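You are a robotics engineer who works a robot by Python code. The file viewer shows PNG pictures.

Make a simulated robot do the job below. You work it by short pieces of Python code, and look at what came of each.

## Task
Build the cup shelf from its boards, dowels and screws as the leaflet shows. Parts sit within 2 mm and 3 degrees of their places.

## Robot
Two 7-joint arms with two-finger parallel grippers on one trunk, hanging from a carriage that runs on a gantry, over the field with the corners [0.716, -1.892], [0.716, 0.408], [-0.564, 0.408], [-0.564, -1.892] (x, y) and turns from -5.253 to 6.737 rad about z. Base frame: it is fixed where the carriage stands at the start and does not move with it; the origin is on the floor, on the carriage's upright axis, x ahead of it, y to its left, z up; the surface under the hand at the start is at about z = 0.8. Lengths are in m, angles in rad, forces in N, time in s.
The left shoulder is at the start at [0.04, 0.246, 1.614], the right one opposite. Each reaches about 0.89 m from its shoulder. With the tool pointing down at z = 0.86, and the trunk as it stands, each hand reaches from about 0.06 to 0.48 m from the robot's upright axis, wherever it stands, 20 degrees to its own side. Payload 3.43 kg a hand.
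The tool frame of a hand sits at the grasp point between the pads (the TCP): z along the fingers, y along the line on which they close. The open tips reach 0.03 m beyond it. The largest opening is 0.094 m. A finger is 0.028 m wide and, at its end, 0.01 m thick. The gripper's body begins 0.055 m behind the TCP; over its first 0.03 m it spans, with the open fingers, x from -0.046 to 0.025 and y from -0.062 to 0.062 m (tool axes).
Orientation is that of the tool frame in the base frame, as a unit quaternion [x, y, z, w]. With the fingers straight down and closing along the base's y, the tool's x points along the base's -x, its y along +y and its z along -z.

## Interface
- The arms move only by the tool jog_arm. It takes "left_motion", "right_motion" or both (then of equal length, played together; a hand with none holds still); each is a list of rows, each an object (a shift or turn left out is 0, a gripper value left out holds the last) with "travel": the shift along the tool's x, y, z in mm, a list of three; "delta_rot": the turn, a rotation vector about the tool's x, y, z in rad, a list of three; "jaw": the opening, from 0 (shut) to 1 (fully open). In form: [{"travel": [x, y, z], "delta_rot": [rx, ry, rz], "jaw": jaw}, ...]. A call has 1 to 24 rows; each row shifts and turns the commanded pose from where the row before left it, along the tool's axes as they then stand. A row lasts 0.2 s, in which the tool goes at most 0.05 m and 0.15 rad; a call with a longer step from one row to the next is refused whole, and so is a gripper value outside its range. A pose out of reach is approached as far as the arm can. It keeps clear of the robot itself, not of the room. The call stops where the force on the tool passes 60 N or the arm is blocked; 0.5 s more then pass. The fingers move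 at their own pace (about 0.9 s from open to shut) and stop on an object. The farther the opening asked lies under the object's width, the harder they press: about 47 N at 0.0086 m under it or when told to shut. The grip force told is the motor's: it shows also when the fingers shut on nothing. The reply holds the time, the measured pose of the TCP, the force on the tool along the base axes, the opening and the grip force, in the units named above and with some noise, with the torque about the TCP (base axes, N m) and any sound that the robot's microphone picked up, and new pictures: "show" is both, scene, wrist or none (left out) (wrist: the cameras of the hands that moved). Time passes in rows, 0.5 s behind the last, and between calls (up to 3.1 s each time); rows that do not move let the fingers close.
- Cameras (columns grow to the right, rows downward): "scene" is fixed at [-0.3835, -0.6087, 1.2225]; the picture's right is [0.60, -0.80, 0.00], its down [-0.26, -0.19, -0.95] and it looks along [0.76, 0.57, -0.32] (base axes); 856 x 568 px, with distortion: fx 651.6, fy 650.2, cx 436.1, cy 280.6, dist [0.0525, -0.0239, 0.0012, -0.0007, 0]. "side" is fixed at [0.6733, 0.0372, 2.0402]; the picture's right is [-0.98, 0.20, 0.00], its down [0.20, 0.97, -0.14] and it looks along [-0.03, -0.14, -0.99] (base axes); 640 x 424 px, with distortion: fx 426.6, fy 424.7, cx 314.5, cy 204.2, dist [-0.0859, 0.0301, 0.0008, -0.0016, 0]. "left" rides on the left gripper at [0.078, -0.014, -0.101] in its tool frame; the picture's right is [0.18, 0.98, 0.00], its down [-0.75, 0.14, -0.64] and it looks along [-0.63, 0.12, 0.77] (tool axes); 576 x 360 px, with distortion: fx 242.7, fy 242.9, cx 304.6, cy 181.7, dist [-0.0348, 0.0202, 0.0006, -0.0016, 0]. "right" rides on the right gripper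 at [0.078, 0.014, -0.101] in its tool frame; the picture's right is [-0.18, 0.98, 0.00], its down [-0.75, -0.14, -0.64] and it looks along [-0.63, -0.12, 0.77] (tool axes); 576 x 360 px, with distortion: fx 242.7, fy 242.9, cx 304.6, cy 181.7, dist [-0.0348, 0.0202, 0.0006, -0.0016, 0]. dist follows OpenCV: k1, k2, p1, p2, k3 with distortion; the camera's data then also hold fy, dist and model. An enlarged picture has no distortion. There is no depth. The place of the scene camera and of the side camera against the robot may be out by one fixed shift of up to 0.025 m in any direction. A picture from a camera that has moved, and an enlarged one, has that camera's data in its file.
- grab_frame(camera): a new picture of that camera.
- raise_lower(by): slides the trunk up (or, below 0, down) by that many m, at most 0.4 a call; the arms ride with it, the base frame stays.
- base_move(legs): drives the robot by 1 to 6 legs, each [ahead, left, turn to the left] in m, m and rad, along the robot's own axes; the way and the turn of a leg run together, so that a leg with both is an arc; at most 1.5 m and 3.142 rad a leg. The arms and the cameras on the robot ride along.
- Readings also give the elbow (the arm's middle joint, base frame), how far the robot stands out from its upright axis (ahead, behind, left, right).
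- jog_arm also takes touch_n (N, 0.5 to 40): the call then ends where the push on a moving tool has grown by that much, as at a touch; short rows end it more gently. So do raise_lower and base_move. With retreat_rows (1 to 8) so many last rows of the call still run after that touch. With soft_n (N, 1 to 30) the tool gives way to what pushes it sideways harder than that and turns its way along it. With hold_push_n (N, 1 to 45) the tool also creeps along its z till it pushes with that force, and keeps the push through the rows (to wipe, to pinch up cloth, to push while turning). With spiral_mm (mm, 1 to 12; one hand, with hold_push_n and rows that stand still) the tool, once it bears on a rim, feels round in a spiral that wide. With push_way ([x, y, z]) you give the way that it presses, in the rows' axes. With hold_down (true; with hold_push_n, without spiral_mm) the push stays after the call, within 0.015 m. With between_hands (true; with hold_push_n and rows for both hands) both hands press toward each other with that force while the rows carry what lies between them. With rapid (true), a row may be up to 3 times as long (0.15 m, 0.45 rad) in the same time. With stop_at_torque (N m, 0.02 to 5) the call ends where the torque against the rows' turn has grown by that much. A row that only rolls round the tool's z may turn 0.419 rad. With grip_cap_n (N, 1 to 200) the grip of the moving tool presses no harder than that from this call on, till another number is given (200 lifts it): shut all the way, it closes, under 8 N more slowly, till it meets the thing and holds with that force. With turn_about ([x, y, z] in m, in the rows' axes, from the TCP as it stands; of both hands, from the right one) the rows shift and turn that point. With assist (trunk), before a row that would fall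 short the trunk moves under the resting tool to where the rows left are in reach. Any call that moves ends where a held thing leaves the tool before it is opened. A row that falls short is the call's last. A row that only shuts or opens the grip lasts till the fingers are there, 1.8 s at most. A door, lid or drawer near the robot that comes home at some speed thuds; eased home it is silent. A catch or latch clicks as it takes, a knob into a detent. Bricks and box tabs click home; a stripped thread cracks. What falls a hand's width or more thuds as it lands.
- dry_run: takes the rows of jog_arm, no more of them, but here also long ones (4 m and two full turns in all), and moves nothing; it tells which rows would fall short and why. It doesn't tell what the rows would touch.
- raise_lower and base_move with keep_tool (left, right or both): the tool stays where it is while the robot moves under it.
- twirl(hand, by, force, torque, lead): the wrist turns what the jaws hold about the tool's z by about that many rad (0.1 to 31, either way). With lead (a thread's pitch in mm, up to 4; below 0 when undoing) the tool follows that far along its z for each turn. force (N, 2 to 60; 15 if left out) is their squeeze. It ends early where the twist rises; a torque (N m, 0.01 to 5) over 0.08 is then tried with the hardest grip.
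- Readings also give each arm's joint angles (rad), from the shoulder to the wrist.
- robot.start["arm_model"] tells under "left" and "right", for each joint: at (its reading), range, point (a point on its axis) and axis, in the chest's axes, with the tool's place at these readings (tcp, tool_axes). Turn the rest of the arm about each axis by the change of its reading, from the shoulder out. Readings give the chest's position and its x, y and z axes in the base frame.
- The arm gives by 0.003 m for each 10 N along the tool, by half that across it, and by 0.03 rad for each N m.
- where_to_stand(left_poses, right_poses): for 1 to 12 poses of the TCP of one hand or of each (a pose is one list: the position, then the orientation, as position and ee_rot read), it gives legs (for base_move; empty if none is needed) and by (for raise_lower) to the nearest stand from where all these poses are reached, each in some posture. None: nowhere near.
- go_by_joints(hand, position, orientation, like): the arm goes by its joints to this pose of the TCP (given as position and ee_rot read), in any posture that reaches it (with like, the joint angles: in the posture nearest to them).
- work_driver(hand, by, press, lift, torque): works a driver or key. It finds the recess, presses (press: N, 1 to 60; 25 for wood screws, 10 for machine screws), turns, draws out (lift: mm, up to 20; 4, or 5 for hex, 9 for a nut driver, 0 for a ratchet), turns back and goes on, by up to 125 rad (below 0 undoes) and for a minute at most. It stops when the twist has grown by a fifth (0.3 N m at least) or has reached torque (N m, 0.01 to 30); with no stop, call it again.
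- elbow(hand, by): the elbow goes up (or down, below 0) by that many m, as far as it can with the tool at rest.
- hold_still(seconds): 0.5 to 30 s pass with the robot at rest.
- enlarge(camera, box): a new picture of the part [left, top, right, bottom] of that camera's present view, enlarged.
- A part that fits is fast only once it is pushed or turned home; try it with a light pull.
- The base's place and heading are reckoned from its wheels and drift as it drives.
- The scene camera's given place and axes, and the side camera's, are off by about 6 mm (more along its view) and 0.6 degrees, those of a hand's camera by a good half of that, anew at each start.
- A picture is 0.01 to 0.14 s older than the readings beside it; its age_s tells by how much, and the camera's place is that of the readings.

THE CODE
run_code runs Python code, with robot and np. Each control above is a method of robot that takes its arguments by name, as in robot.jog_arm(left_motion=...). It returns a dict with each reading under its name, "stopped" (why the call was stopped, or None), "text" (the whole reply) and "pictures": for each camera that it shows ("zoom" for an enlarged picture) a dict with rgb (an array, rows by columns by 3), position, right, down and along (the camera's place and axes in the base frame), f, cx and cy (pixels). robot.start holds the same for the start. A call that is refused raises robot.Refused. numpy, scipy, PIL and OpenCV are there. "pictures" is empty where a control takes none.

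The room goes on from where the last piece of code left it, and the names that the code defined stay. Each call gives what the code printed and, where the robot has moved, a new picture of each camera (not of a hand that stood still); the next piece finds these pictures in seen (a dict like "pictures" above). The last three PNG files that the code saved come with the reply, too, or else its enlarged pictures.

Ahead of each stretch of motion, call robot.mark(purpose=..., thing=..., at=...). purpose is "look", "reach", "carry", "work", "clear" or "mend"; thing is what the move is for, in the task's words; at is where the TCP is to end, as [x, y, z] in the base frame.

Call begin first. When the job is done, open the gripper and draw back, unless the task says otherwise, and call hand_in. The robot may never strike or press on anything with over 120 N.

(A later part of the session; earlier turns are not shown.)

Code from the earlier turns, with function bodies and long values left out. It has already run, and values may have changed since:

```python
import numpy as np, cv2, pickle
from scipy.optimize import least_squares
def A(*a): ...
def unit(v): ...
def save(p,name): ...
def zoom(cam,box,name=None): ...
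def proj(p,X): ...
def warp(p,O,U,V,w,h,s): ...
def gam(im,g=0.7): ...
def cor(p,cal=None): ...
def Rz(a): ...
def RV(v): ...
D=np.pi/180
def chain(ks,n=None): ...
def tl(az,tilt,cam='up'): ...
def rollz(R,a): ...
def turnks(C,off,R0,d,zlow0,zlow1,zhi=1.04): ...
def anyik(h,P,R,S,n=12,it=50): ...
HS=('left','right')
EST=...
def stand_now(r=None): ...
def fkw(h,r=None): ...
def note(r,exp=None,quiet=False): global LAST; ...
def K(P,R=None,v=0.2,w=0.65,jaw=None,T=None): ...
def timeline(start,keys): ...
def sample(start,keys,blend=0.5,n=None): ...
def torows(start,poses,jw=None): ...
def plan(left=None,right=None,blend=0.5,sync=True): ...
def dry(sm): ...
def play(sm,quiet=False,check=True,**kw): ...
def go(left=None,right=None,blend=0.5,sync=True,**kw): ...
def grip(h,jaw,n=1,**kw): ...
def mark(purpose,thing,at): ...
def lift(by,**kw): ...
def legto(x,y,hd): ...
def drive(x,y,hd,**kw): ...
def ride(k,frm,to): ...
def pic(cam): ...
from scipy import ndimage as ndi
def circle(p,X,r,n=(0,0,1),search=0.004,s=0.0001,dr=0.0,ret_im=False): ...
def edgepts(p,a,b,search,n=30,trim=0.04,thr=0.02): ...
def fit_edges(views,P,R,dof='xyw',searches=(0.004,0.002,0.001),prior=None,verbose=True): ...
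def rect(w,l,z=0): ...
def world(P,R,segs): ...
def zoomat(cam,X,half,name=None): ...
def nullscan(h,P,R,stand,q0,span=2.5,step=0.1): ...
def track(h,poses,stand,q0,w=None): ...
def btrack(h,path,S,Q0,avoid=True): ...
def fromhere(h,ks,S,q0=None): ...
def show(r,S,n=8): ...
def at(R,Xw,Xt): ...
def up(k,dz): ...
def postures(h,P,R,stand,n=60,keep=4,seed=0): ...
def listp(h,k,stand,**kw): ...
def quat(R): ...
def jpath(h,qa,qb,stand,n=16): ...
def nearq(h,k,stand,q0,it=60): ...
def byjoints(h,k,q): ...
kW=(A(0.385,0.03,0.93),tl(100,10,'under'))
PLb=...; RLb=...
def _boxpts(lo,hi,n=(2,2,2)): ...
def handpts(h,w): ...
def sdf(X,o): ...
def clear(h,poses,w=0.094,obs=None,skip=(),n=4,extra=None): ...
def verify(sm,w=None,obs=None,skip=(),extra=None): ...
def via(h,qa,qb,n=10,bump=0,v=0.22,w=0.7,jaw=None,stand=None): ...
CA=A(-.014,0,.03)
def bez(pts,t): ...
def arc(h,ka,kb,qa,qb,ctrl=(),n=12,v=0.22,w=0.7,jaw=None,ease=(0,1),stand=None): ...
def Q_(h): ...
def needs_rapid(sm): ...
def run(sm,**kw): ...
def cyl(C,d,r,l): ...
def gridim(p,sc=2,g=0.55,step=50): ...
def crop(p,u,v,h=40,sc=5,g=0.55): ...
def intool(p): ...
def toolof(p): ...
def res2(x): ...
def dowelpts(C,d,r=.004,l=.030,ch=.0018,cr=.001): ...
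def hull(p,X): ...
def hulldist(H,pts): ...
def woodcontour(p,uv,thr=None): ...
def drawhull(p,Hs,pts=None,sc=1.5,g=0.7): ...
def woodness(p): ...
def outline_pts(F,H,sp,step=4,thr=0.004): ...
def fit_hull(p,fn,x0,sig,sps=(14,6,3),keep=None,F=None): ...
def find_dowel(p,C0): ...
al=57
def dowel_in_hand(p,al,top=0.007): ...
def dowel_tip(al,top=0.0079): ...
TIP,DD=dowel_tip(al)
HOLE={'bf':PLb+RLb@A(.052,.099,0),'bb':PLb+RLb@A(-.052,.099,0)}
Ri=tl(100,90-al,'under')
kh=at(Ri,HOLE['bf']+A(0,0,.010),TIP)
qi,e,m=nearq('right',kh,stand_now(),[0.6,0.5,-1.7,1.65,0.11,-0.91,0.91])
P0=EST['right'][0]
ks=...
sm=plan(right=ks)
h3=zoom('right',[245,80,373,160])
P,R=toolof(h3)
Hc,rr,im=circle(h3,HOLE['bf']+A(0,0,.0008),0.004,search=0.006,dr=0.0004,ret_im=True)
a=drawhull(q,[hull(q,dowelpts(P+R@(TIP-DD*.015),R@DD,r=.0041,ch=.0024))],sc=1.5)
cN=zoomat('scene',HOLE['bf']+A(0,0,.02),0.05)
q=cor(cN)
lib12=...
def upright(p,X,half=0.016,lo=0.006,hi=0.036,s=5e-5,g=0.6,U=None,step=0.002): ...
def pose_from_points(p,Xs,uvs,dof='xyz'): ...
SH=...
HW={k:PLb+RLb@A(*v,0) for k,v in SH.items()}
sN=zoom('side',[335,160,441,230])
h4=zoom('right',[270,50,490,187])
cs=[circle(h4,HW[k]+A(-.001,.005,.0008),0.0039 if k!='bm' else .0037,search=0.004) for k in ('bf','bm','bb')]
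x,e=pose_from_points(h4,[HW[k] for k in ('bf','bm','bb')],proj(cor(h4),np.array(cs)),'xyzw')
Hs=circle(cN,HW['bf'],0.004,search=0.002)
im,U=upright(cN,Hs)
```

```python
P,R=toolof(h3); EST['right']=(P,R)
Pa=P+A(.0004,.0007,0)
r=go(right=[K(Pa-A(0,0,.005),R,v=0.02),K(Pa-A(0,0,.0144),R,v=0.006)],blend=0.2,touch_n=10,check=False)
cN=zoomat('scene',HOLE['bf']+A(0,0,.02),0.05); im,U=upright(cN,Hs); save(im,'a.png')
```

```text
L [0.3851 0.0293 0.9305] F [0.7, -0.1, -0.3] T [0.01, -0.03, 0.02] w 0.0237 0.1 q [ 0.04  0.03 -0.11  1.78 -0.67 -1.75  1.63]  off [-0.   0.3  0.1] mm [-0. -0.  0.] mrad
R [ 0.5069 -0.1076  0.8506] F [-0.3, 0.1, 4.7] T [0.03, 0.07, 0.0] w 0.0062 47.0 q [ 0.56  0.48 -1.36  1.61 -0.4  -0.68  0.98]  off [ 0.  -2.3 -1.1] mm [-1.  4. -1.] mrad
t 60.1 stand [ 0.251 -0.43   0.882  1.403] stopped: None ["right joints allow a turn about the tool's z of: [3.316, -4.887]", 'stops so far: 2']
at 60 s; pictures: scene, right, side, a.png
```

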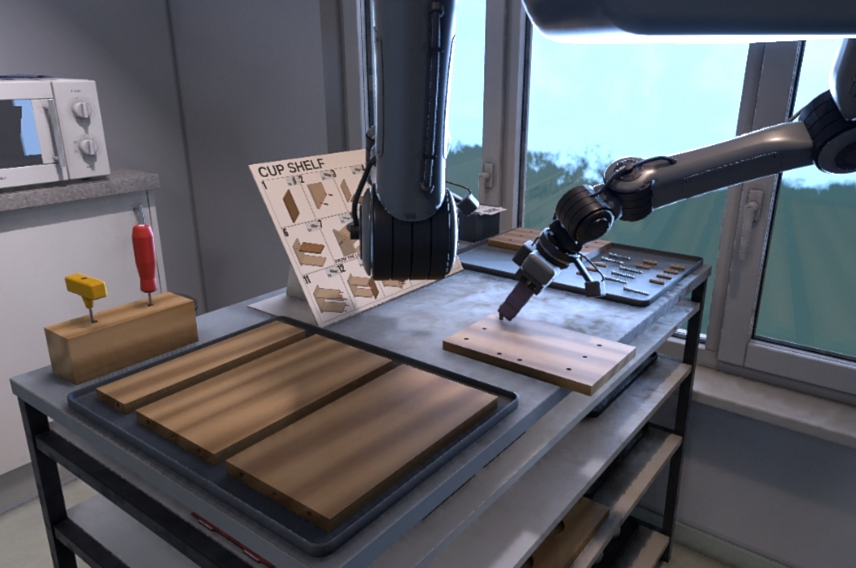

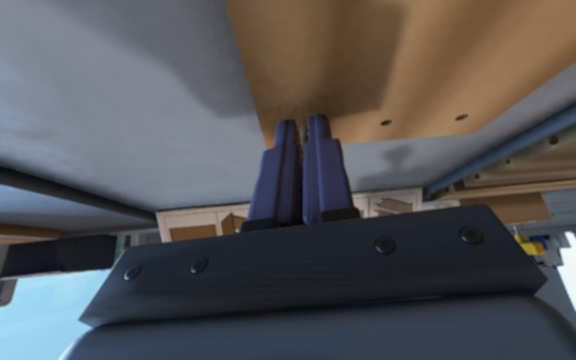

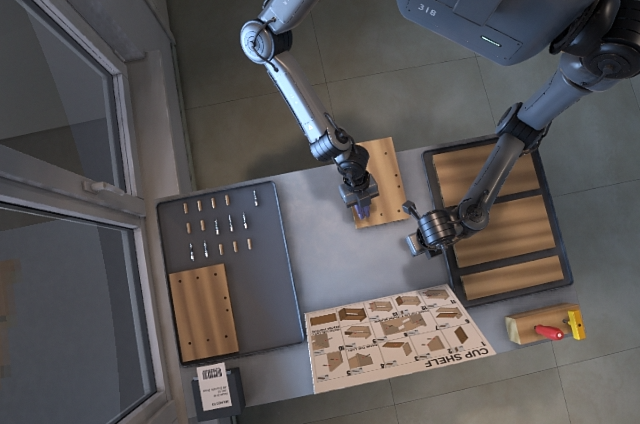

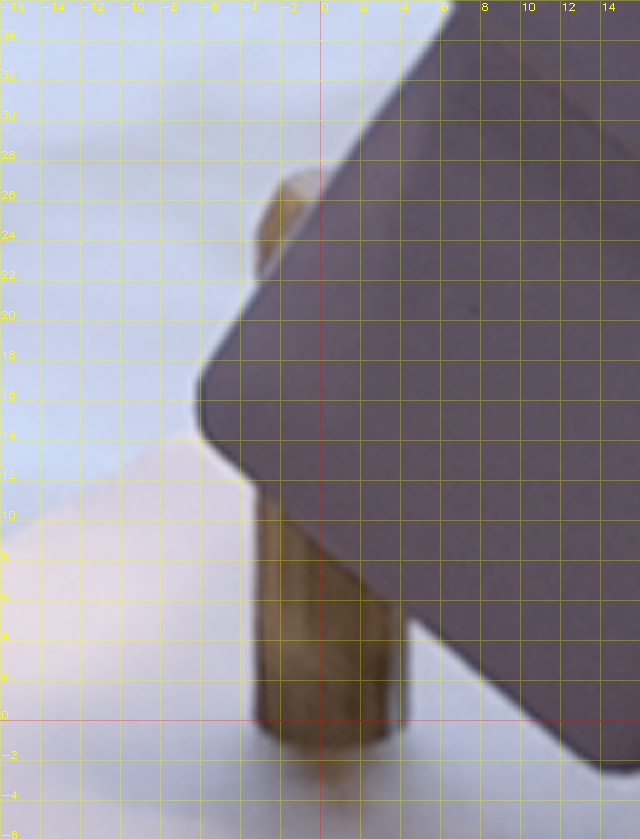

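```python
def nudge(h,d,v=0.006,dr=None,**kw):
    P,R=EST[h]; return go(**{h:[K(P+np.asarray(d,float),R if dr is None else RV(dr)@R,v=v,w=0.1)]},blend=0,check=False,**kw)
mark('work','dowel',EST['right'][0]-A(0,0,.004))
r=nudge('right',(0,0.0003,-.0042),touch_n=14)
cN=zoomat('scene',HOLE['bf']+A(0,0,.02),0.05); im,U=upright(cN,Hs); save(im,'a.png')
```

```text
L [0.3853 0.0291 0.9304] F [-0.4, 0.8, -0.3] T [-0.02, 0.0, 0.01] w 0.0237 0.1 q [ 0.04  0.03 -0.11  1.78 -0.67 -1.75  1.63]  off [ 0.3 -0.4 -0.1] mm [-0. -0.  0.] mrad
R [ 0.5084 -0.1067  0.8501] F [-0.3, -2.5, 8.5] T [0.05, 0.07, 0.02] w 0.0062 47.0 q [ 0.56  0.48 -1.36  1.61 -0.39 -0.68  0.98]  off [1.5 0.6 3.7] mm [ 3. -1.  3.] mrad
t 61.1 stand [ 0.251 -0.43   0.882  1.403] stopped: None ["right joints allow a turn about the tool's z of: [3.316, -4.887]", 'stops so far: 2']
at 61 s; pictures: scene, side, a.png
```

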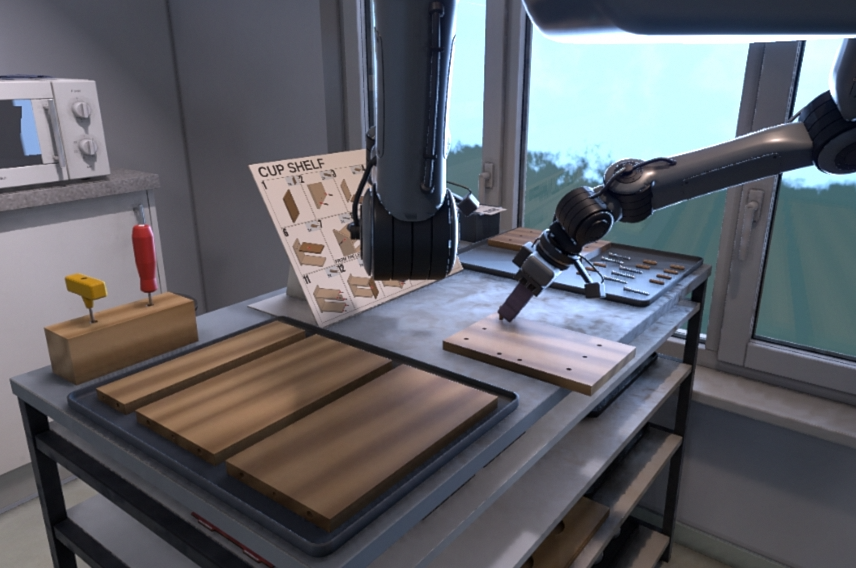

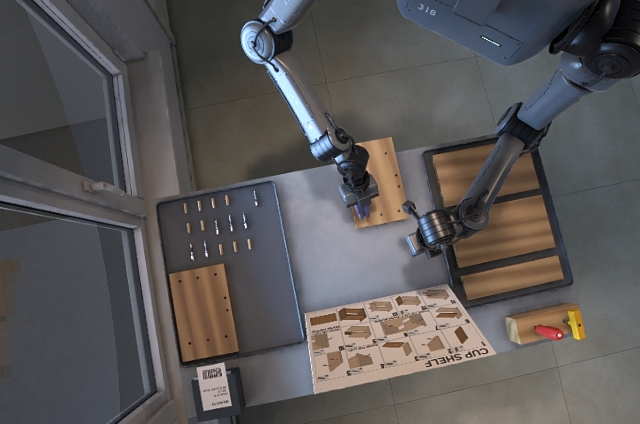

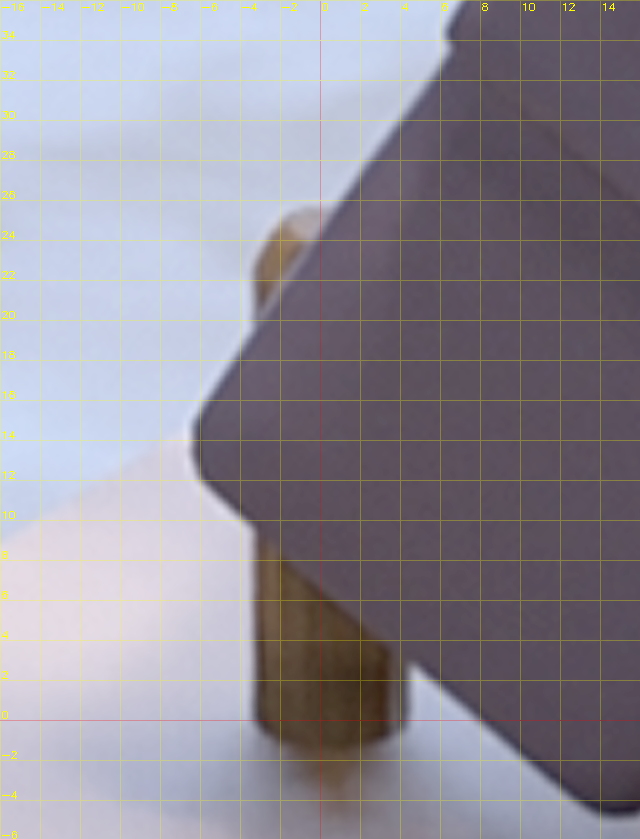

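```python
Hs2=Hs+0.0005*U
for az,tilt in ((100,0),(130,0),(160,0),(190,0)):
    kp1=(A(*Hs2[:2],0.815+0.0245+0.03+0.012),tl(az,tilt,'under')); kp2=(kp1[0]+A(-.104,0,0),kp1[1])
    M,Q,E=btrack('left',chain([EST['left'],kp1,up(kp1,-.02),kp2],8),[stand_now()],Q_('left')); print(az,M.min().round(2),Q[16,0],Q[-1,0])
```

```text
100 0.09 [ 0.1655 -0.0846 -0.4108  1.4035 -0.5315 -1.5916  1.8138] [-0.116  -0.052  -0.2122  1.7755 -0.6351 -1.6971  1.7002]
130 0.1 [ 0.1494 -0.0807 -0.4444  1.4237 -0.342  -1.5944  2.1803] [-0.1239 -0.0139 -0.2781  1.7928 -0.4186 -1.6871  2.0778]
160 0.12 [ 0.14   -0.078  -0.4846  1.4357 -0.1335 -1.5959  2.5346] [-0.123   0.0238 -0.3506  1.8034 -0.1829 -1.6814  2.4433]
190 0.12 [ 0.1421 -0.0822 -0.5579  1.4308  0.2432 -1.5954  2.7546] [-0.0957  0.0808 -0.4832  1.8016  0.2408 -1.6824  2.6838]
at 61 s; pictures: none, as the robot has not moved
```

```python
DOW={1:(.8888,-.2155),2:(.931,-.2156),3:(.973,-.2156),4:(1.0151,-.2155),5:(.973,-.1553),6:(1.0151,-.1555),7:(.847,-.075),8:(.889,-.075),9:(.931,-.075)}
offR=A(-.0043,.0013,0)
def hover_dowel(i,al=57):
    k=at(tl(90,al,'up'),A(*DOW[i],0.8037)+offR+A(0,-.008,0),CA); return up(k,0.022)
P,R=EST['right']; khov=hover_dowel(1)
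qh,e,m=nearq('right',khov,stand_now(),[0.74,0.89,-1.79,1.13,0.35,0.3,-1.92]); print(qh,e,m)
k1=(P+A(0,0,.04),R)
ksR=[K(P+A(0,0,.003),R,T=0.3),K(None,None,T=0.7,jaw=0.24),K(k1,v=0.12)]+arc('right',k1,up(khov,.02),Q_('right'),qh,ctrl=[k1[0]+A(.05,-.02,.1),khov[0]+A(-.03,0,.14)],w=1.05)+[K(khov,v=0.1)]
kp1=(A(*Hs2[:2],0.815+0.0245+0.03+0.010),tl(130,0,'under'))
ksL=[K(None,None,T=2.0),K(up(kp1,.02),v=0.12,jaw=0.0),K(kp1,v=0.06)]
sm=plan(left=ksL,right=ksR,blend=0.3,sync=False); verify(sm,w={'right':.0223})
def gap(sm):
    n=len(next(iter(sm.values()))[0]); ps={h:(sm[h][0] if h in sm else [EST[h]]*n) for h in HS}; pts={h:np.vstack(list(handpts(h,0.03).values())) for h in HS}
    from scipy.spatial.distance import cdist
    d=[cdist(pts['left']@a[1].T+a[0],pts['right']@b[1].T+b[0]).min() for a,b in zip(ps['left'],ps['right'])]; return round(min(d),3),int(np.argmin(d))
print('hands apart',gap(sm))
mark('reach','dowel',khov[0]); r=run(sm)
cN=zoomat('scene',HOLE['bf']+A(0,0,.02),0.05); im,U=upright(cN,Hs,hi=.044); save(im,'a.png')
hl3=zoom('left',[245,70,373,150],'b.png')
```

```text
[ 0.5694  0.914  -1.3154  1.092  -0.0006  0.408  -2.1761] 4.0455850008569016e-10 0.8258436640058351
left 24 rows; margin 0.1 at 18 q end [ 0.14 -0.09 -0.43  1.48 -0.35 -1.65  2.17] elbow z min 1.07
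     [(0.0345, 'tips', 'sideL', 20), (0.05, 'tips', 'table', 20), (0.0645, 'fingers', 'sideL', 20), (0.08, 'fingers', 'table', 20)]
right 24 rows; margin 0.59 at 11 q end [ 0.79  0.91 -1.77  1.08  0.29  0.38 -1.91] elbow z min 1.14
     [(0.0031, 'tips', 'sideL', 0), (0.0185, 'tips', 'table', 0), (0.0215, 'tips', 'rimS', 23), (0.0254, 'fingers', 'rimS', 23)]
hands apart (np.float64(0.074), 7)
L [ 0.5037 -0.0825  0.8793] F [-0.5, -0.1, 0.0] T [-0.05, 0.02, 0.0] w 0.0001 36.1 q [ 0.14 -0.09 -0.43  1.48 -0.3  -1.65  2.13]  off [ 0.   1.7 -0.4] mm [-3. -1.  1.] mrad
R [ 0.8838 -0.2427  0.8519] F [-0.8, 0.5, 0.2] T [0.03, 0.0, -0.01] w 0.0218 0.0 q [ 0.78  0.92 -1.75  1.1   0.28  0.36 -1.92]  off [-0.7 -3.  -1.9] mm [-4. -2. -8.] mrad
t 67.4 stand [ 0.252 -0.43   0.882  1.403] stopped: None ["left joints allow a turn about the tool's z of: [6.109, -2.094]", "right joints allow a turn about the tool's z of: [6.283, -1.571]", 'stops so far: 2']
at 67 s; pictures: scene, right, left, side, a.png, b.png
```

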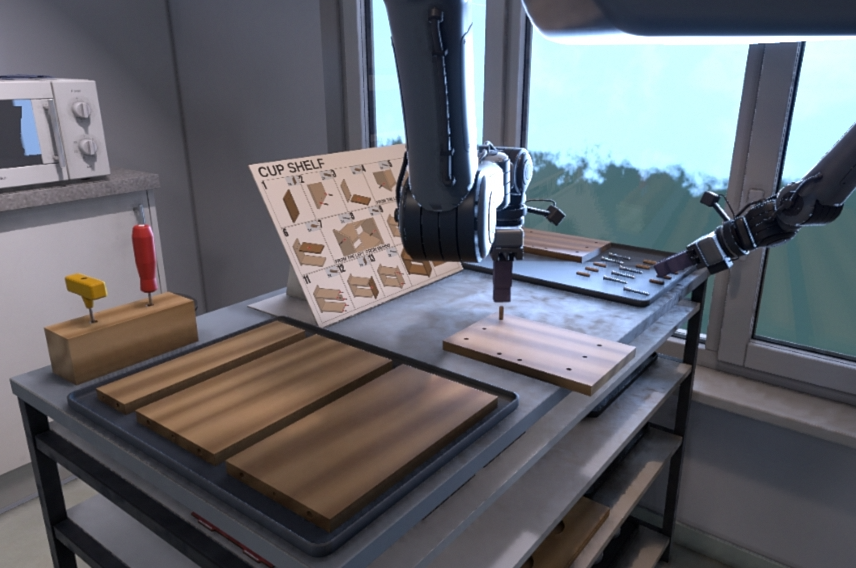

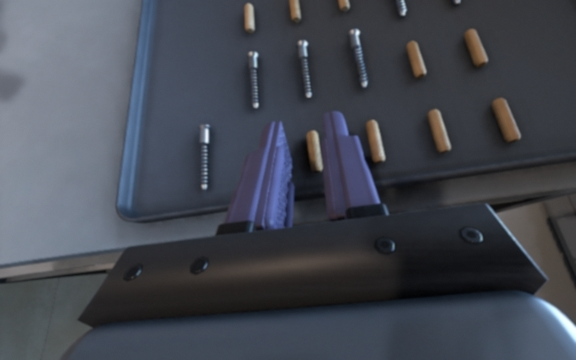

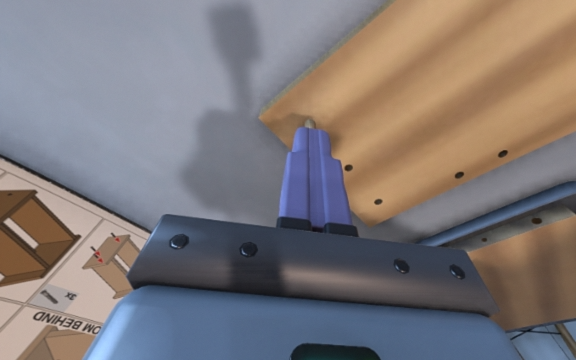

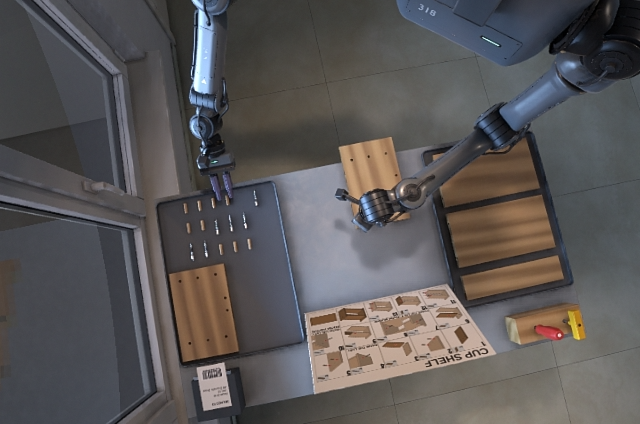

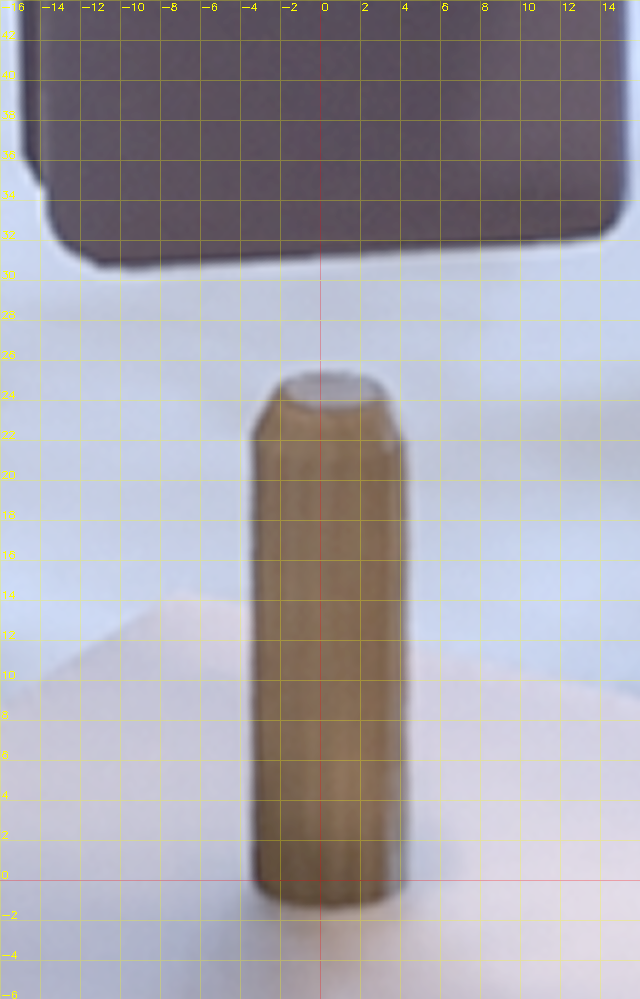

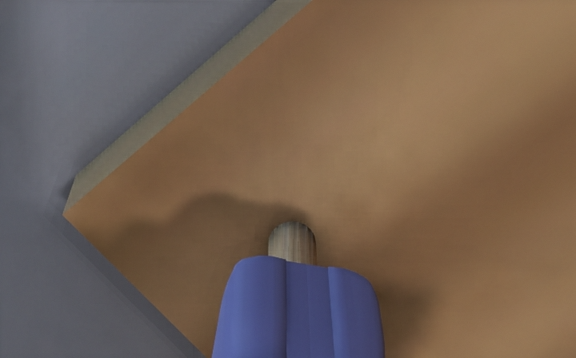

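```python
def push(h,F,n=8,**kw):
    r=robot.jog_arm(**{h+'_motion':[{}]*n},hold_push_n=F,**kw); return note(r)
mark('work','dowel',EST['left'][0]-A(0,0,.016))
r=push('left',30,10)
cN=zoomat('scene',HOLE['bf']+A(0,0,.02),0.05); im,U=upright(cN,Hs,hi=.026); save(im,'a.png')
```

```text
L [ 0.5035 -0.0825  0.864 ] F [-7.9, -4.9, 30.4] T [-0.19, 0.24, 0.0] w 0.0001 35.9 q [ 0.14 -0.09 -0.44  1.44 -0.29 -1.61  2.13] 
R [ 0.8826 -0.2421  0.8501] F [-0.3, 0.5, -0.2] T [0.01, -0.02, -0.01] w 0.0218 0.0 q [ 0.77  0.92 -1.75  1.09  0.28  0.37 -1.92] 
t 69.7 stand [ 0.252 -0.43   0.882  1.403] stopped: None ["left joints allow a turn about the tool's z of: [6.283, -1.745]", 'stops so far: 2']
at 70 s; pictures: scene, left, side, a.png
```

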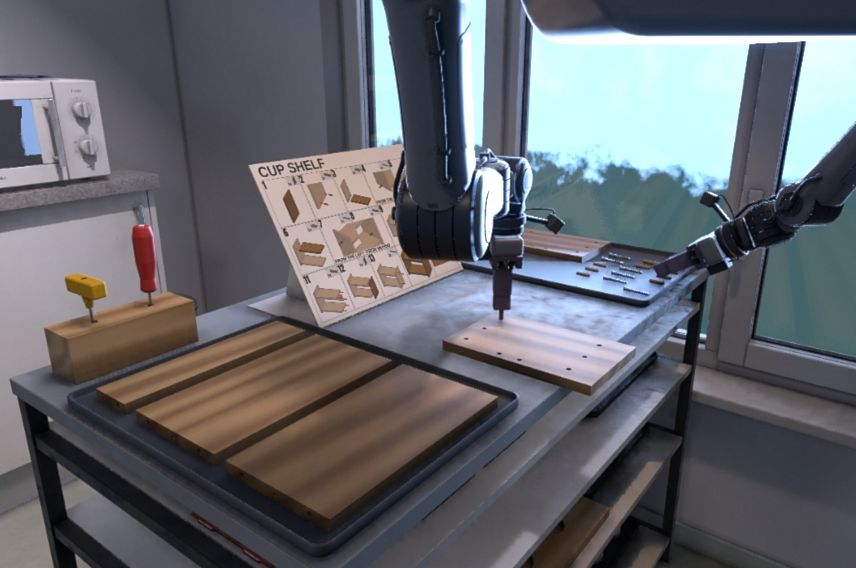

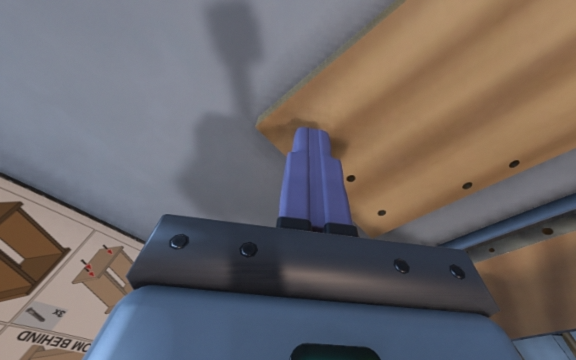

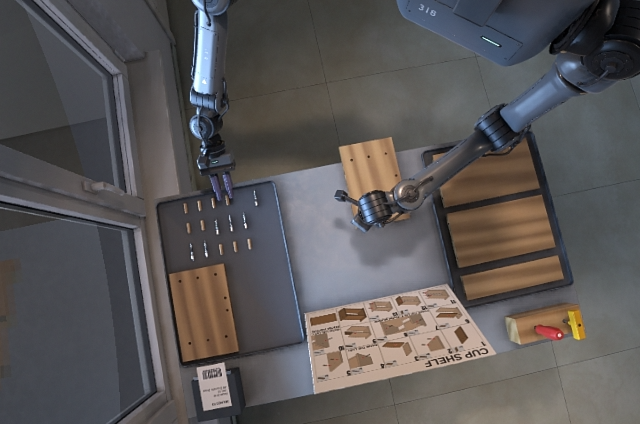

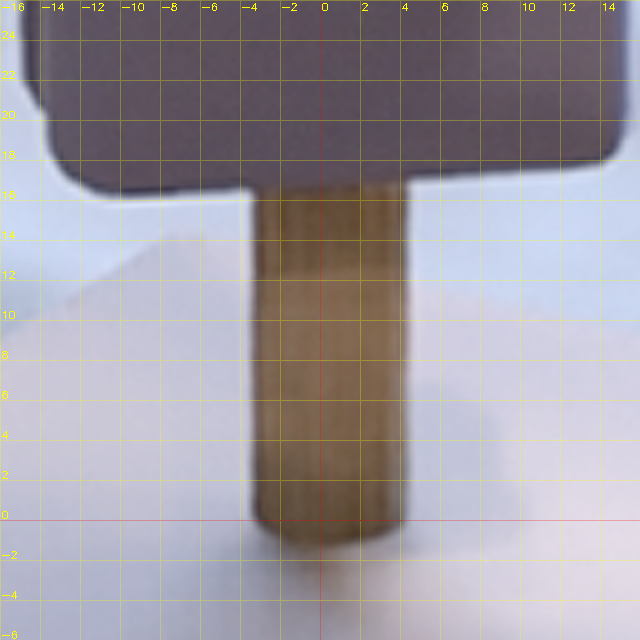

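```python
r=push('left',42,6)
cN=zoomat('scene',HOLE['bf']+A(0,0,.02),0.05); im1,U=upright(cN,Hs,hi=.026,s=8e-5)
mark('clear','dowel',kW[0])
P,R=EST['left']
kWL=(A(0.40,0.035,0.915),tl(130,5,'under'))
r=go(left=[K(P+A(0,0,.035),R,v=0.06),K(kWL,v=0.15)],blend=0.4)
cN=zoomat('scene',HOLE['bf']+A(0,0,.02),0.05); im2,U=upright(cN,Hs,hi=.026,s=8e-5); save(np.hstack([im1,im2]),'a.png')
```

```text
L [ 0.5037 -0.0823  0.864 ] F [-10.6, -6.3, 43.6] T [-0.25, 0.37, -0.02] w 0.0001 36.0 q [ 0.15 -0.09 -0.44  1.43 -0.29 -1.61  2.13] 
R [ 0.8822 -0.2419  0.85  ] F [-0.2, 0.0, -0.2] T [0.0, 0.0, 0.02] w 0.0218 0.1 q [ 0.77  0.92 -1.75  1.09  0.28  0.37 -1.92] 
t 71.2 stand [ 0.251 -0.43   0.882  1.403] stopped: None ["left joints allow a turn about the tool's z of: [6.283, -1.745]", 'stops so far: 2']
L [0.4007 0.0336 0.9004] F [0.6, -0.1, 0.2] T [0.02, 0.01, -0.01] w 0.0001 36.3 q [ 0.09  0.03 -0.17  1.64 -0.32 -1.72  1.87]  off [  0.7  -1.4 -14.6] mm [ 5. -6. -0.] mrad
R [ 0.8834 -0.2434  0.8515] F [-0.1, -0.3, 0.5] T [0.01, 0.0, 0.0] w 0.0218 0.1 q [ 0.78  0.92 -1.75  1.09  0.28  0.37 -1.92]  off [ 1.2 -1.5  1.5] mm [0. 1. 4.] mrad
t 73.9 stand [ 0.252 -0.431  0.882  1.403] stopped: None ["left joints allow a turn about the tool's z of: [2.094, -2.269]", 'stops so far: 2']
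at 74 s; pictures: scene, left, side, a.png
```

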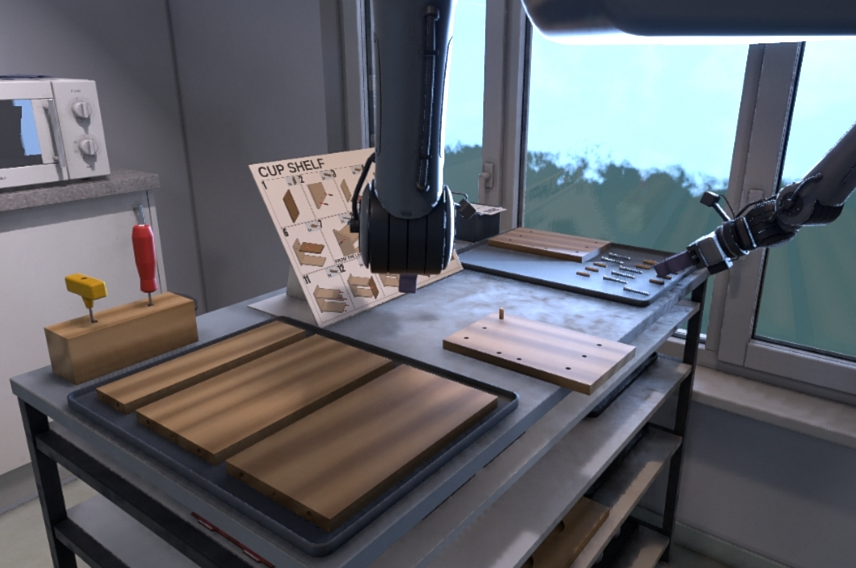

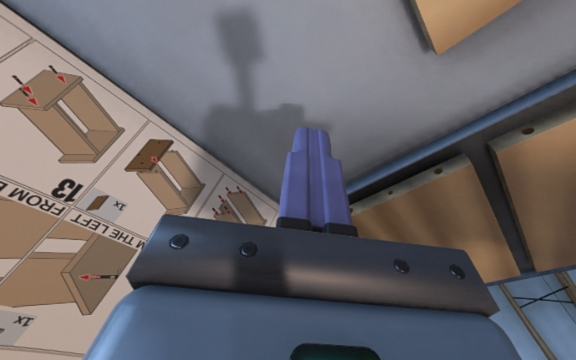

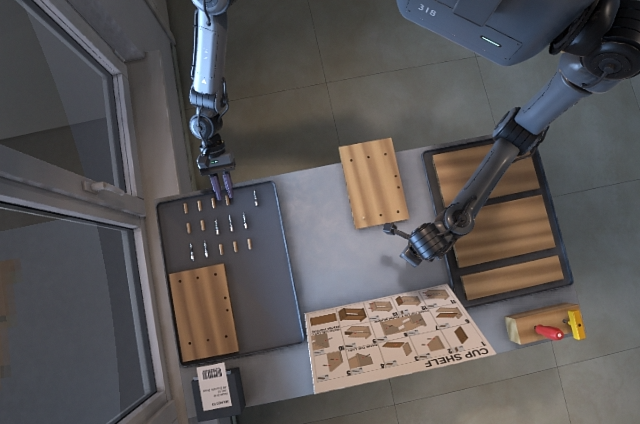

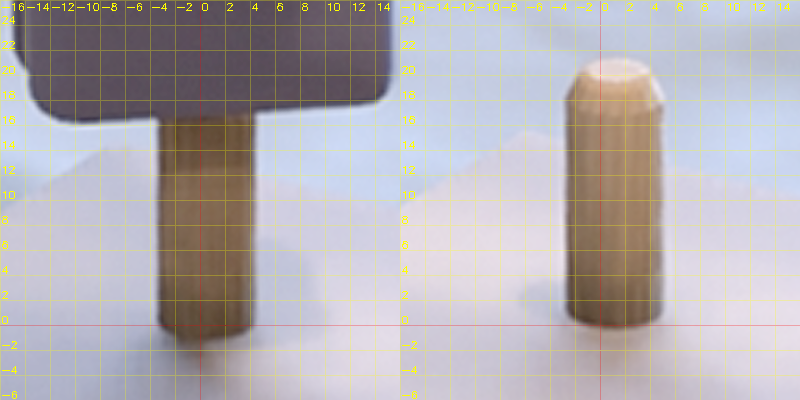

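```python
def side_pose(P,R,z=0.815):
    sN=zoomat('side',P,0.22); cN=zoomat('scene',P,0.17)
    return fit_edges([(sN,rect(.16,.25)),(cN,rect(.16,.25))],A(P[0],P[1],z),R,dof='xyw',searches=(0.005,0.002,0.001))
PLb,RLb=side_pose(PLb,RLb); HW={k:PLb+RLb@A(*v,0) for k,v in SH.items()}
def pick_dowel(i,al=57,top=0.0065,floor=0.8037):
    hz=zoomat('right',A(*DOW[i],.8077)+offR,0.05); C,d,im=find_dowel(hz,A(*DOW[i],floor+.004)+offR)
    P,R=toolof(hz); Pe,Re=EST['right']; C=C+(Pe-P)     # the dowel, in the frame of the pose estimate
    az=np.degrees(np.arctan2(d[1],d[0])); assert abs(az-90)<6 and np.linalg.norm(C[:2]-DOW[i])<0.012
    kp=at(tl(az,al,'up'),A(C[0],C[1],floor)-d*(.015-top),CA)
    mark('reach','dowel',kp[0])
    r=go(right=[K(up(kp,0.005),v=0.04,w=0.3,jaw=0.24),K(up(kp,-0.006),v=0.007)],blend=0.2,touch_n=2.5,check=False)
    assert r['stopped']
    print('corner A',EST['right'][0]+EST['right'][1]@CA,'aim',kp[0]+kp[1]@CA)
    r=grip('right',0.0); assert 0.005<r['right_grip_width']<0.0075
    h2=zoom('right',[258,108,362,173]); q,geo,fn=dowel_in_hand(h2,al,0.0075)
    save(np.hstack([im,drawhull(q,[hull(q,fn(np.zeros(4)))],sc=1.5)]),'a.png')
pick_dowel(1)
```

```text
fit [ 0.4537 -0.1815  0.815 ] rpy [ 0.    0.   -0.57] n 236 inl 0.56 med px 0.51
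dowel [ 0.8855 -0.2144  0.8077] yaw 0.2 l,r [0.0297 0.0043] med px 0.37
L [0.4009 0.0336 0.9003] F [-0.5, 0.1, 0.1] T [0.01, 0.01, -0.02] w 0.0001 36.2 q [ 0.09  0.03 -0.17  1.64 -0.32 -1.72  1.87]  off [ 0.3  0.  -0.2] mm [0. 0. 0.] mrad
R [ 0.8861 -0.2402  0.8327] F [0.4, 0.3, 0.5] T [-0.02, 0.01, -0.04] w 0.0218 0.0 q [ 0.74  0.85 -1.74  0.97  0.3   0.42 -1.91]  off [ 0.4 -0.   6.9] mm [-4. -1.  1.] mrad
t 76.2 stand [ 0.252 -0.431  0.882  1.403] stopped: stopped in row 9 (right hand): the force on the tool changed by as much as was asked; the commanded pose now lies on the row's line, as far along as the tool got ["right joints allow a turn about the tool's z of: [6.283, -1.571]", 'stops so far: 2', "stopped in row 9 (right hand): the force on the tool changed by as much as was asked; the commanded pose now lies on the row's line, as far along as the tool got"]
corner A [ 0.8862 -0.2228  0.8045] aim [ 0.8857 -0.2226  0.8037]
L [0.4009 0.0336 0.9002] F [-0.5, -0.7, 1.0] T [0.0, 0.0, 0.0] w 0.0001 36.0 q [ 0.09  0.03 -0.17  1.64 -0.32 -1.72  1.87]  off [ 0.1  0.  -0.1] mm [0. 0. 0.] mrad
R [ 0.8861 -0.2402  0.8327] F [0.7, -1.2, -0.5] T [0.02, 0.01, -0.01] w 0.0061 47.0 q [ 0.74  0.85 -1.74  0.97  0.3   0.42 -1.91]  off [0. 0. 0.] mm [ 1. -3.  2.] mrad
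t 77.0 stand [ 0.252 -0.431  0.882  1.403] stopped: None ["right joints allow a turn about the tool's z of: [6.283, -1.571]", 'stops so far: 2']
at 77 s; pictures: scene, right, side, a.png
```

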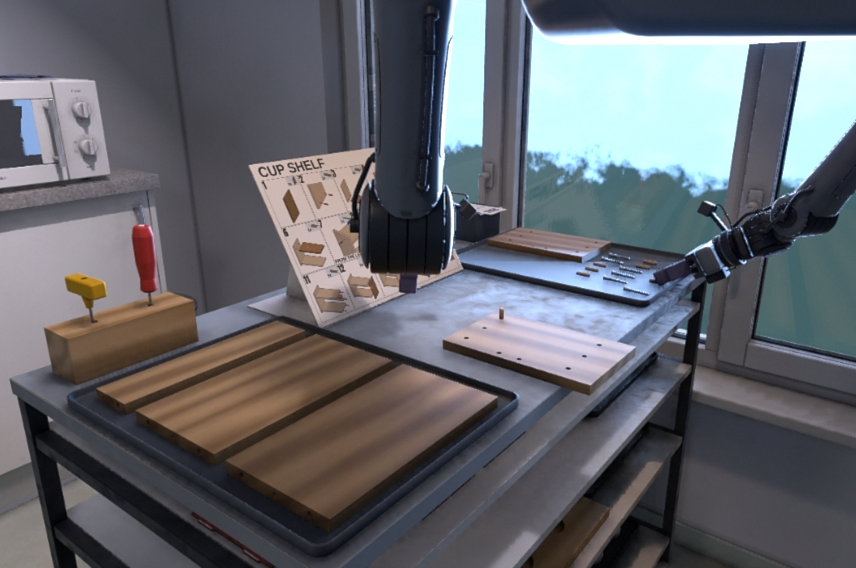

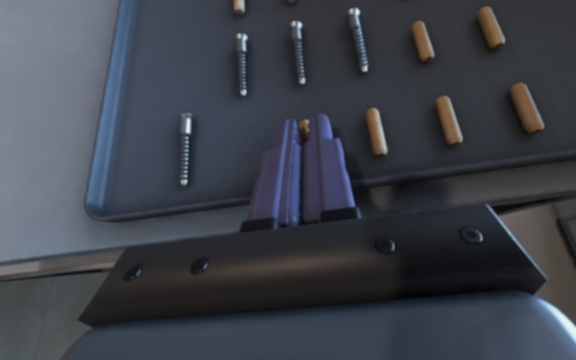

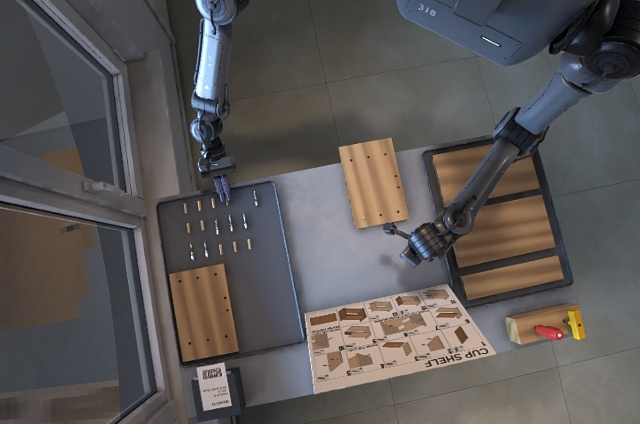

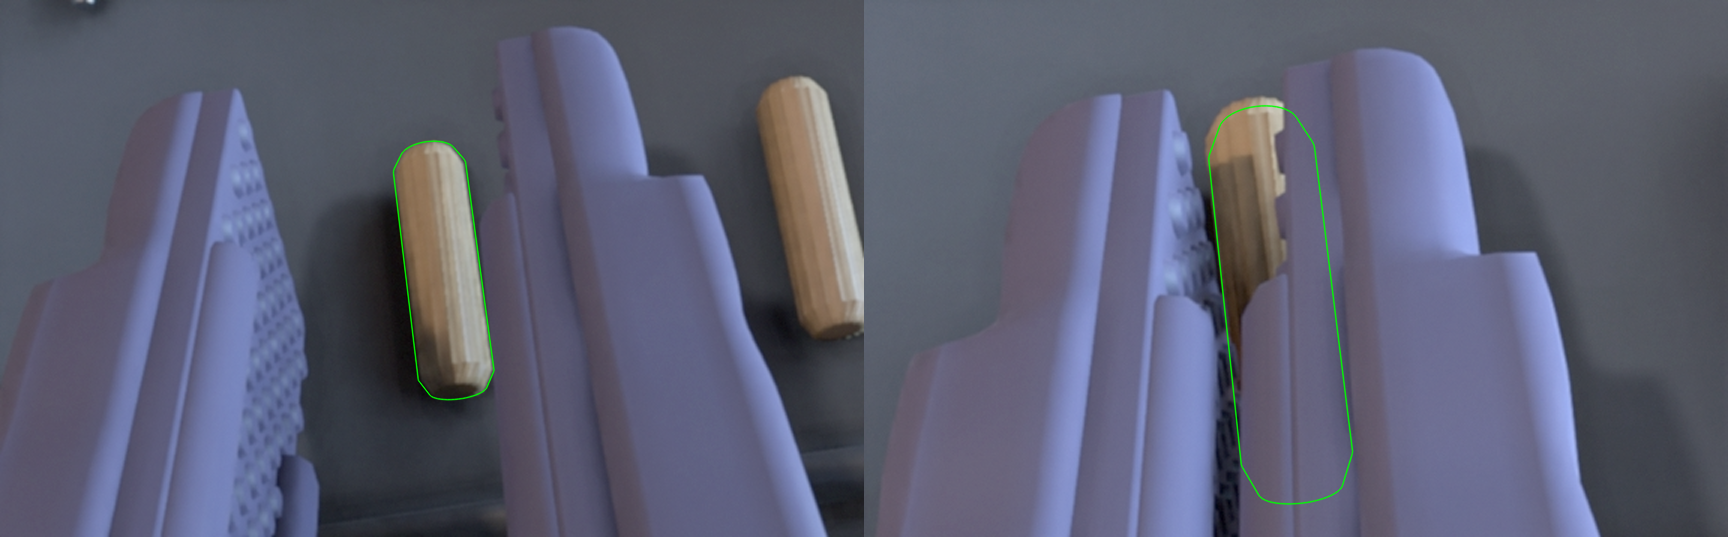

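```python
dI=A(-.0009,.0022,.0032)   # how the right hand's readings differ from the map near the work
def carry_dowel(H,az,top,qseed=(0.56,0.49,-1.35,1.65,-0.44,-0.71,1.01),ctrl=None,obs=None,left=None,hov=0.009,doit=True):
    global TIP,DD
    TIP,DD=dowel_tip(57,top); Ri=tl(az,33,'under'); kh=at(Ri,H+dI+A(0,0,hov),TIP)
    qi,e,m=nearq('right',kh,stand_now(),qseed); P0=EST['right'][0]
    ctrl=ctrl or [P0+A(-.03,0,.15),kh[0]+A(.06,-.03,.15)]
    ks=[K(P0+A(0,0,.03),None,v=0.1)]+arc('right',up(EST['right'],.03),up(kh,.025),Q_('right'),qi,ctrl=ctrl,w=1.0)+[K(kh,v=0.08)]
    sm=plan(right=ks,left=left,sync=False); verify(sm,obs=obs); g=gap(sm); print('hands apart',g); assert g[0]>0.025
    if doit: mark('carry','dowel',kh[0]-A(0,0,.015)); return run(sm)
    return sm
def holes_in_hand(h,names,HW,d0,box=None,half=0.085,rad={}):
    Xs=np.array([HW[k] for k in names]); p=zoom(h,box) if box else zoomat(h,Xs.mean(0)+d0,half)
    cs=[]
    for k,X in zip(names,Xs): cs.append(circle(p,X+d0,rad.get(k,0.0036 if k in('bm','tm','rs') else .004),search=0.003))
    x,e=pose_from_points(p,Xs,proj(cor(p),np.array(cs)),'xyzw'); print('board in hand frame',x,'px',round(e,2))
    c=Xs.mean(0); return p,{k:(X-c)@Rz(x[3]).T+c+x[:3] for k,X in HW.items()}
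def check_dowel(name,names,HW):
    p,H=holes_in_hand('right',names,HW,dI); P,R=toolof(p); off=P+R@TIP-H[name]
    cN=zoomat('scene',HW[name]+A(0,0,.02),0.05); Hs=circle(cN,HW[name],0.004,search=0.002); im,U=upright(cN,Hs,hi=.034,s=7e-5)
    print('tip-hole mm',off*1e3,'along the scene picture',round(off@U*1e3,2))
    h3=zoom('right',[245,80,373,160]); q=cor(h3); a=drawhull(q,[hull(q,dowelpts(P+R@(TIP-DD*.015),R@DD,r=.0041,ch=.0024)),hull(q,dowelpts(H[name],(0,0,1),l=0,ch=0,cr=0))],sc=1.5)
    save(np.hstack([a,cv2.resize(im,(int(im.shape[1]*a.shape[0]/im.shape[0]),a.shape[0]))]),'a.png'); return off,Hs
r=carry_dowel(HW['bb'],100,0.0069)
off,Hs=check_dowel('bb',['bb','bm','rd'],HW)
```

```text
right 21 rows; margin 0.47 at 12 q end [ 0.44  0.33 -1.36  1.66 -0.3  -0.9   0.89] elbow z min 1.11
     [(0.0092, 'fingers', 'rimS', 0), (0.01, 'tips', 'rimS', 0), (0.01, 'tips', 'table', 0), (0.0201, 'tips', 'sideL', 20)]
hands apart (np.float64(0.054), 16)
L [0.4009 0.0336 0.9002] F [-0.2, -0.5, 0.2] T [-0.01, -0.01, 0.02] w 0.0001 36.3 q [ 0.09  0.03 -0.17  1.64 -0.32 -1.72  1.87]  off [-0.  0. -0.] mm [0. 0. 0.] mrad
R [ 0.4052 -0.1034  0.8677] F [-0.5, 0.7, 0.4] T [0.01, 0.03, 0.0] w 0.0061 46.7 q [ 0.43  0.33 -1.34  1.66 -0.29 -0.9   0.87]  off [-1.5  0.2 -0.2] mm [ 1.  0. -0.] mrad
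t 81.5 stand [ 0.252 -0.431  0.882  1.403] stopped: None ["right joints allow a turn about the tool's z of: [2.443, -5.236]", 'stops so far: 2']
board in hand frame [0.     0.0012 0.0013 0.0139] px 4.29
tip-hole mm [-0.4991  1.6233 11.0053] along the scene picture -1.62
at 82 s; pictures: scene, right, side, a.png
```

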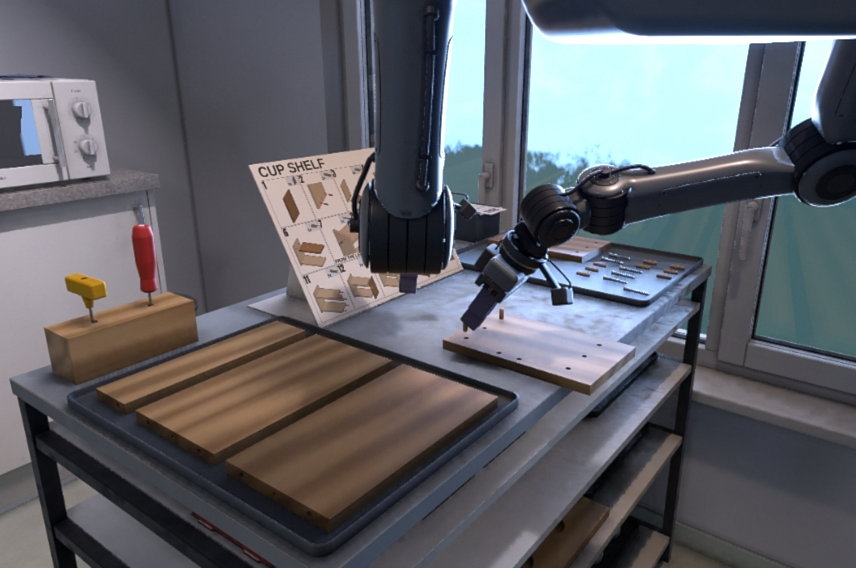

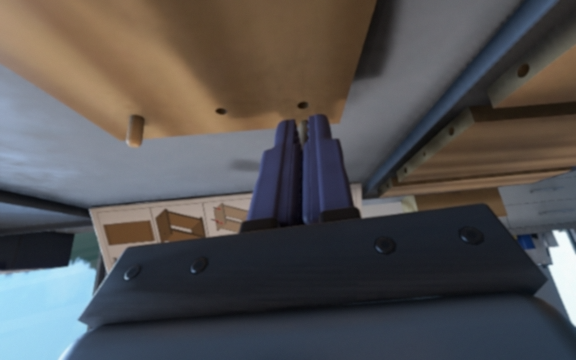

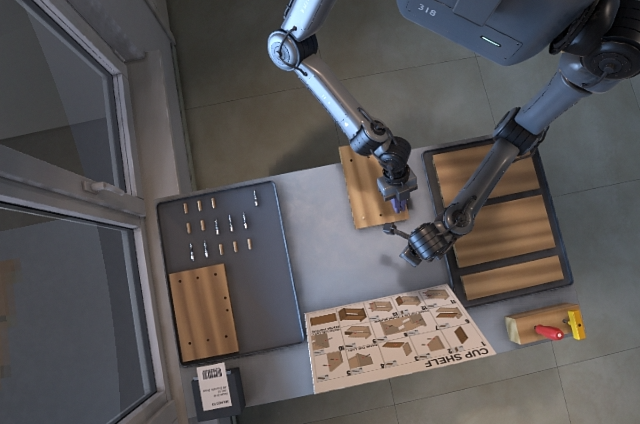

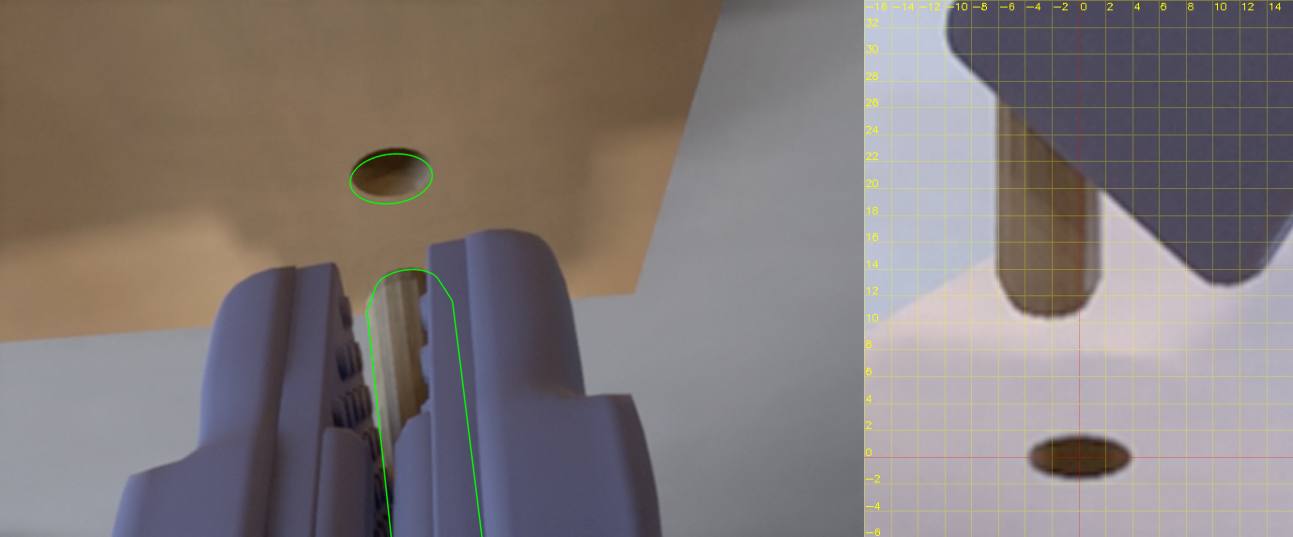

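```python
def rod_lateral(p,X,z0,z1,r=0.004,guess=0,search=0.004):
    """sideways place of an upright rod above X, as the camera sees it"""
    p=cor(p); U=unit(np.cross(X-p['position'],[0,0,1])); s=5e-5; half=r+search+0.002
    im=np.log(warp(p,X+U*(guess-half)+A(0,0,z1),U,A(0,0,-1),int(2*half/s)+1,int((z1-z0)/s),s).astype(float)+10)
    G=np.linalg.norm(ndi.gaussian_filter1d(im.mean(0),3,axis=0,order=1),axis=1); best=(0,)
    for w in range(int((2*r-.0005)/s),int((2*r+.0006)/s)):
        sc=np.sqrt(G[:-w]*G[w:]); j=sc.argmax()
        if sc[j]>best[0]: best=(sc[j],guess-half+(j+w/2)*s,w*s)
    return best[1],U,best[2]
def dowel_offset(H0,zguess):
    h3=zoom('right',[245,70,373,150]); P,R=toolof(h3); tip=P+R@TIP
    Hc=circle(h3,A(tip[0],tip[1],tip[2]-zguess),0.004,search=0.006); v=unit(Hc-cor(h3)['position'])
    cN=zoomat('scene',H0+A(0,0,.02),0.05); Hs=circle(cN,H0,0.004,search=0.003)
    lat,U,w=rod_lateral(cN,Hs,zguess+.003,zguess+.008)
    t=((tip-Hc)@U-lat)/(v@U); off=tip-(Hc+t*v); print('scene lateral',round(lat*1e3,2),'width',round(w*1e3,2),'v.U',round(v@U,2),'tip-hole mm',off*1e3)
    return off,Hs
off,Hs=dowel_offset(HW['bb'],0.011)
def start_dowel(off,Hs,F=9):
    P,R=EST['right']; Pa=P-A(off[0],off[1],0); mark('work','dowel',Pa-A(0,0,off[2]+.006))
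    r=go(right=[K(Pa-A(0,0,off[2]-.003),R,v=0.02),K(Pa-A(0,0,off[2]+.0115),R,v=0.007)],blend=0.2,touch_n=F,check=False)
    print('depth by reading mm',round((P[2]-EST['right'][0][2]-off[2])*1e3,1))
    cN=zoomat('scene',Hs+A(0,0,.02),0.05); im,U=upright(cN,Hs,hi=.034,s=7e-5); save(im,'a.png')
assert abs(off[2]-0.0114)<0.0015
start_dowel(off,Hs)
```

```text
scene lateral -2.28 width 7.65 v.U -0.71 tip-hole mm [-0.3908  2.4851 11.0805]
L [0.401  0.0335 0.9003] F [-0.7, -0.4, 0.0] T [0.02, 0.0, -0.01] w 0.0001 36.2 q [ 0.09  0.03 -0.17  1.64 -0.32 -1.72  1.87]  off [ 0.1 -0.1  0.1] mm [0. 0. 0.] mrad
R [ 0.4072 -0.1065  0.8486] F [-0.2, -0.4, -0.4] T [-0.04, -0.03, 0.05] w 0.0061 46.6 q [ 0.42  0.33 -1.38  1.62 -0.23 -0.86  0.84]  off [ 1.6 -0.6  3.5] mm [ 5. -1. -1.] mrad
t 84.9 stand [ 0.252 -0.431  0.882  1.403] stopped: stopped in row 14 (right hand): the force on the tool changed by as much as was asked; the commanded pose now lies on the row's line, as far along as the tool got ["right joints allow a turn about the tool's z of: [2.443, -5.236]", 'stops so far: 2', "stopped in row 14 (right hand): the force on the tool changed by as much as was asked; the commanded pose now lies on the row's line, as far along as the tool got"]
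depth by reading mm 8.0
at 85 s; pictures: scene, right, side, a.png
```

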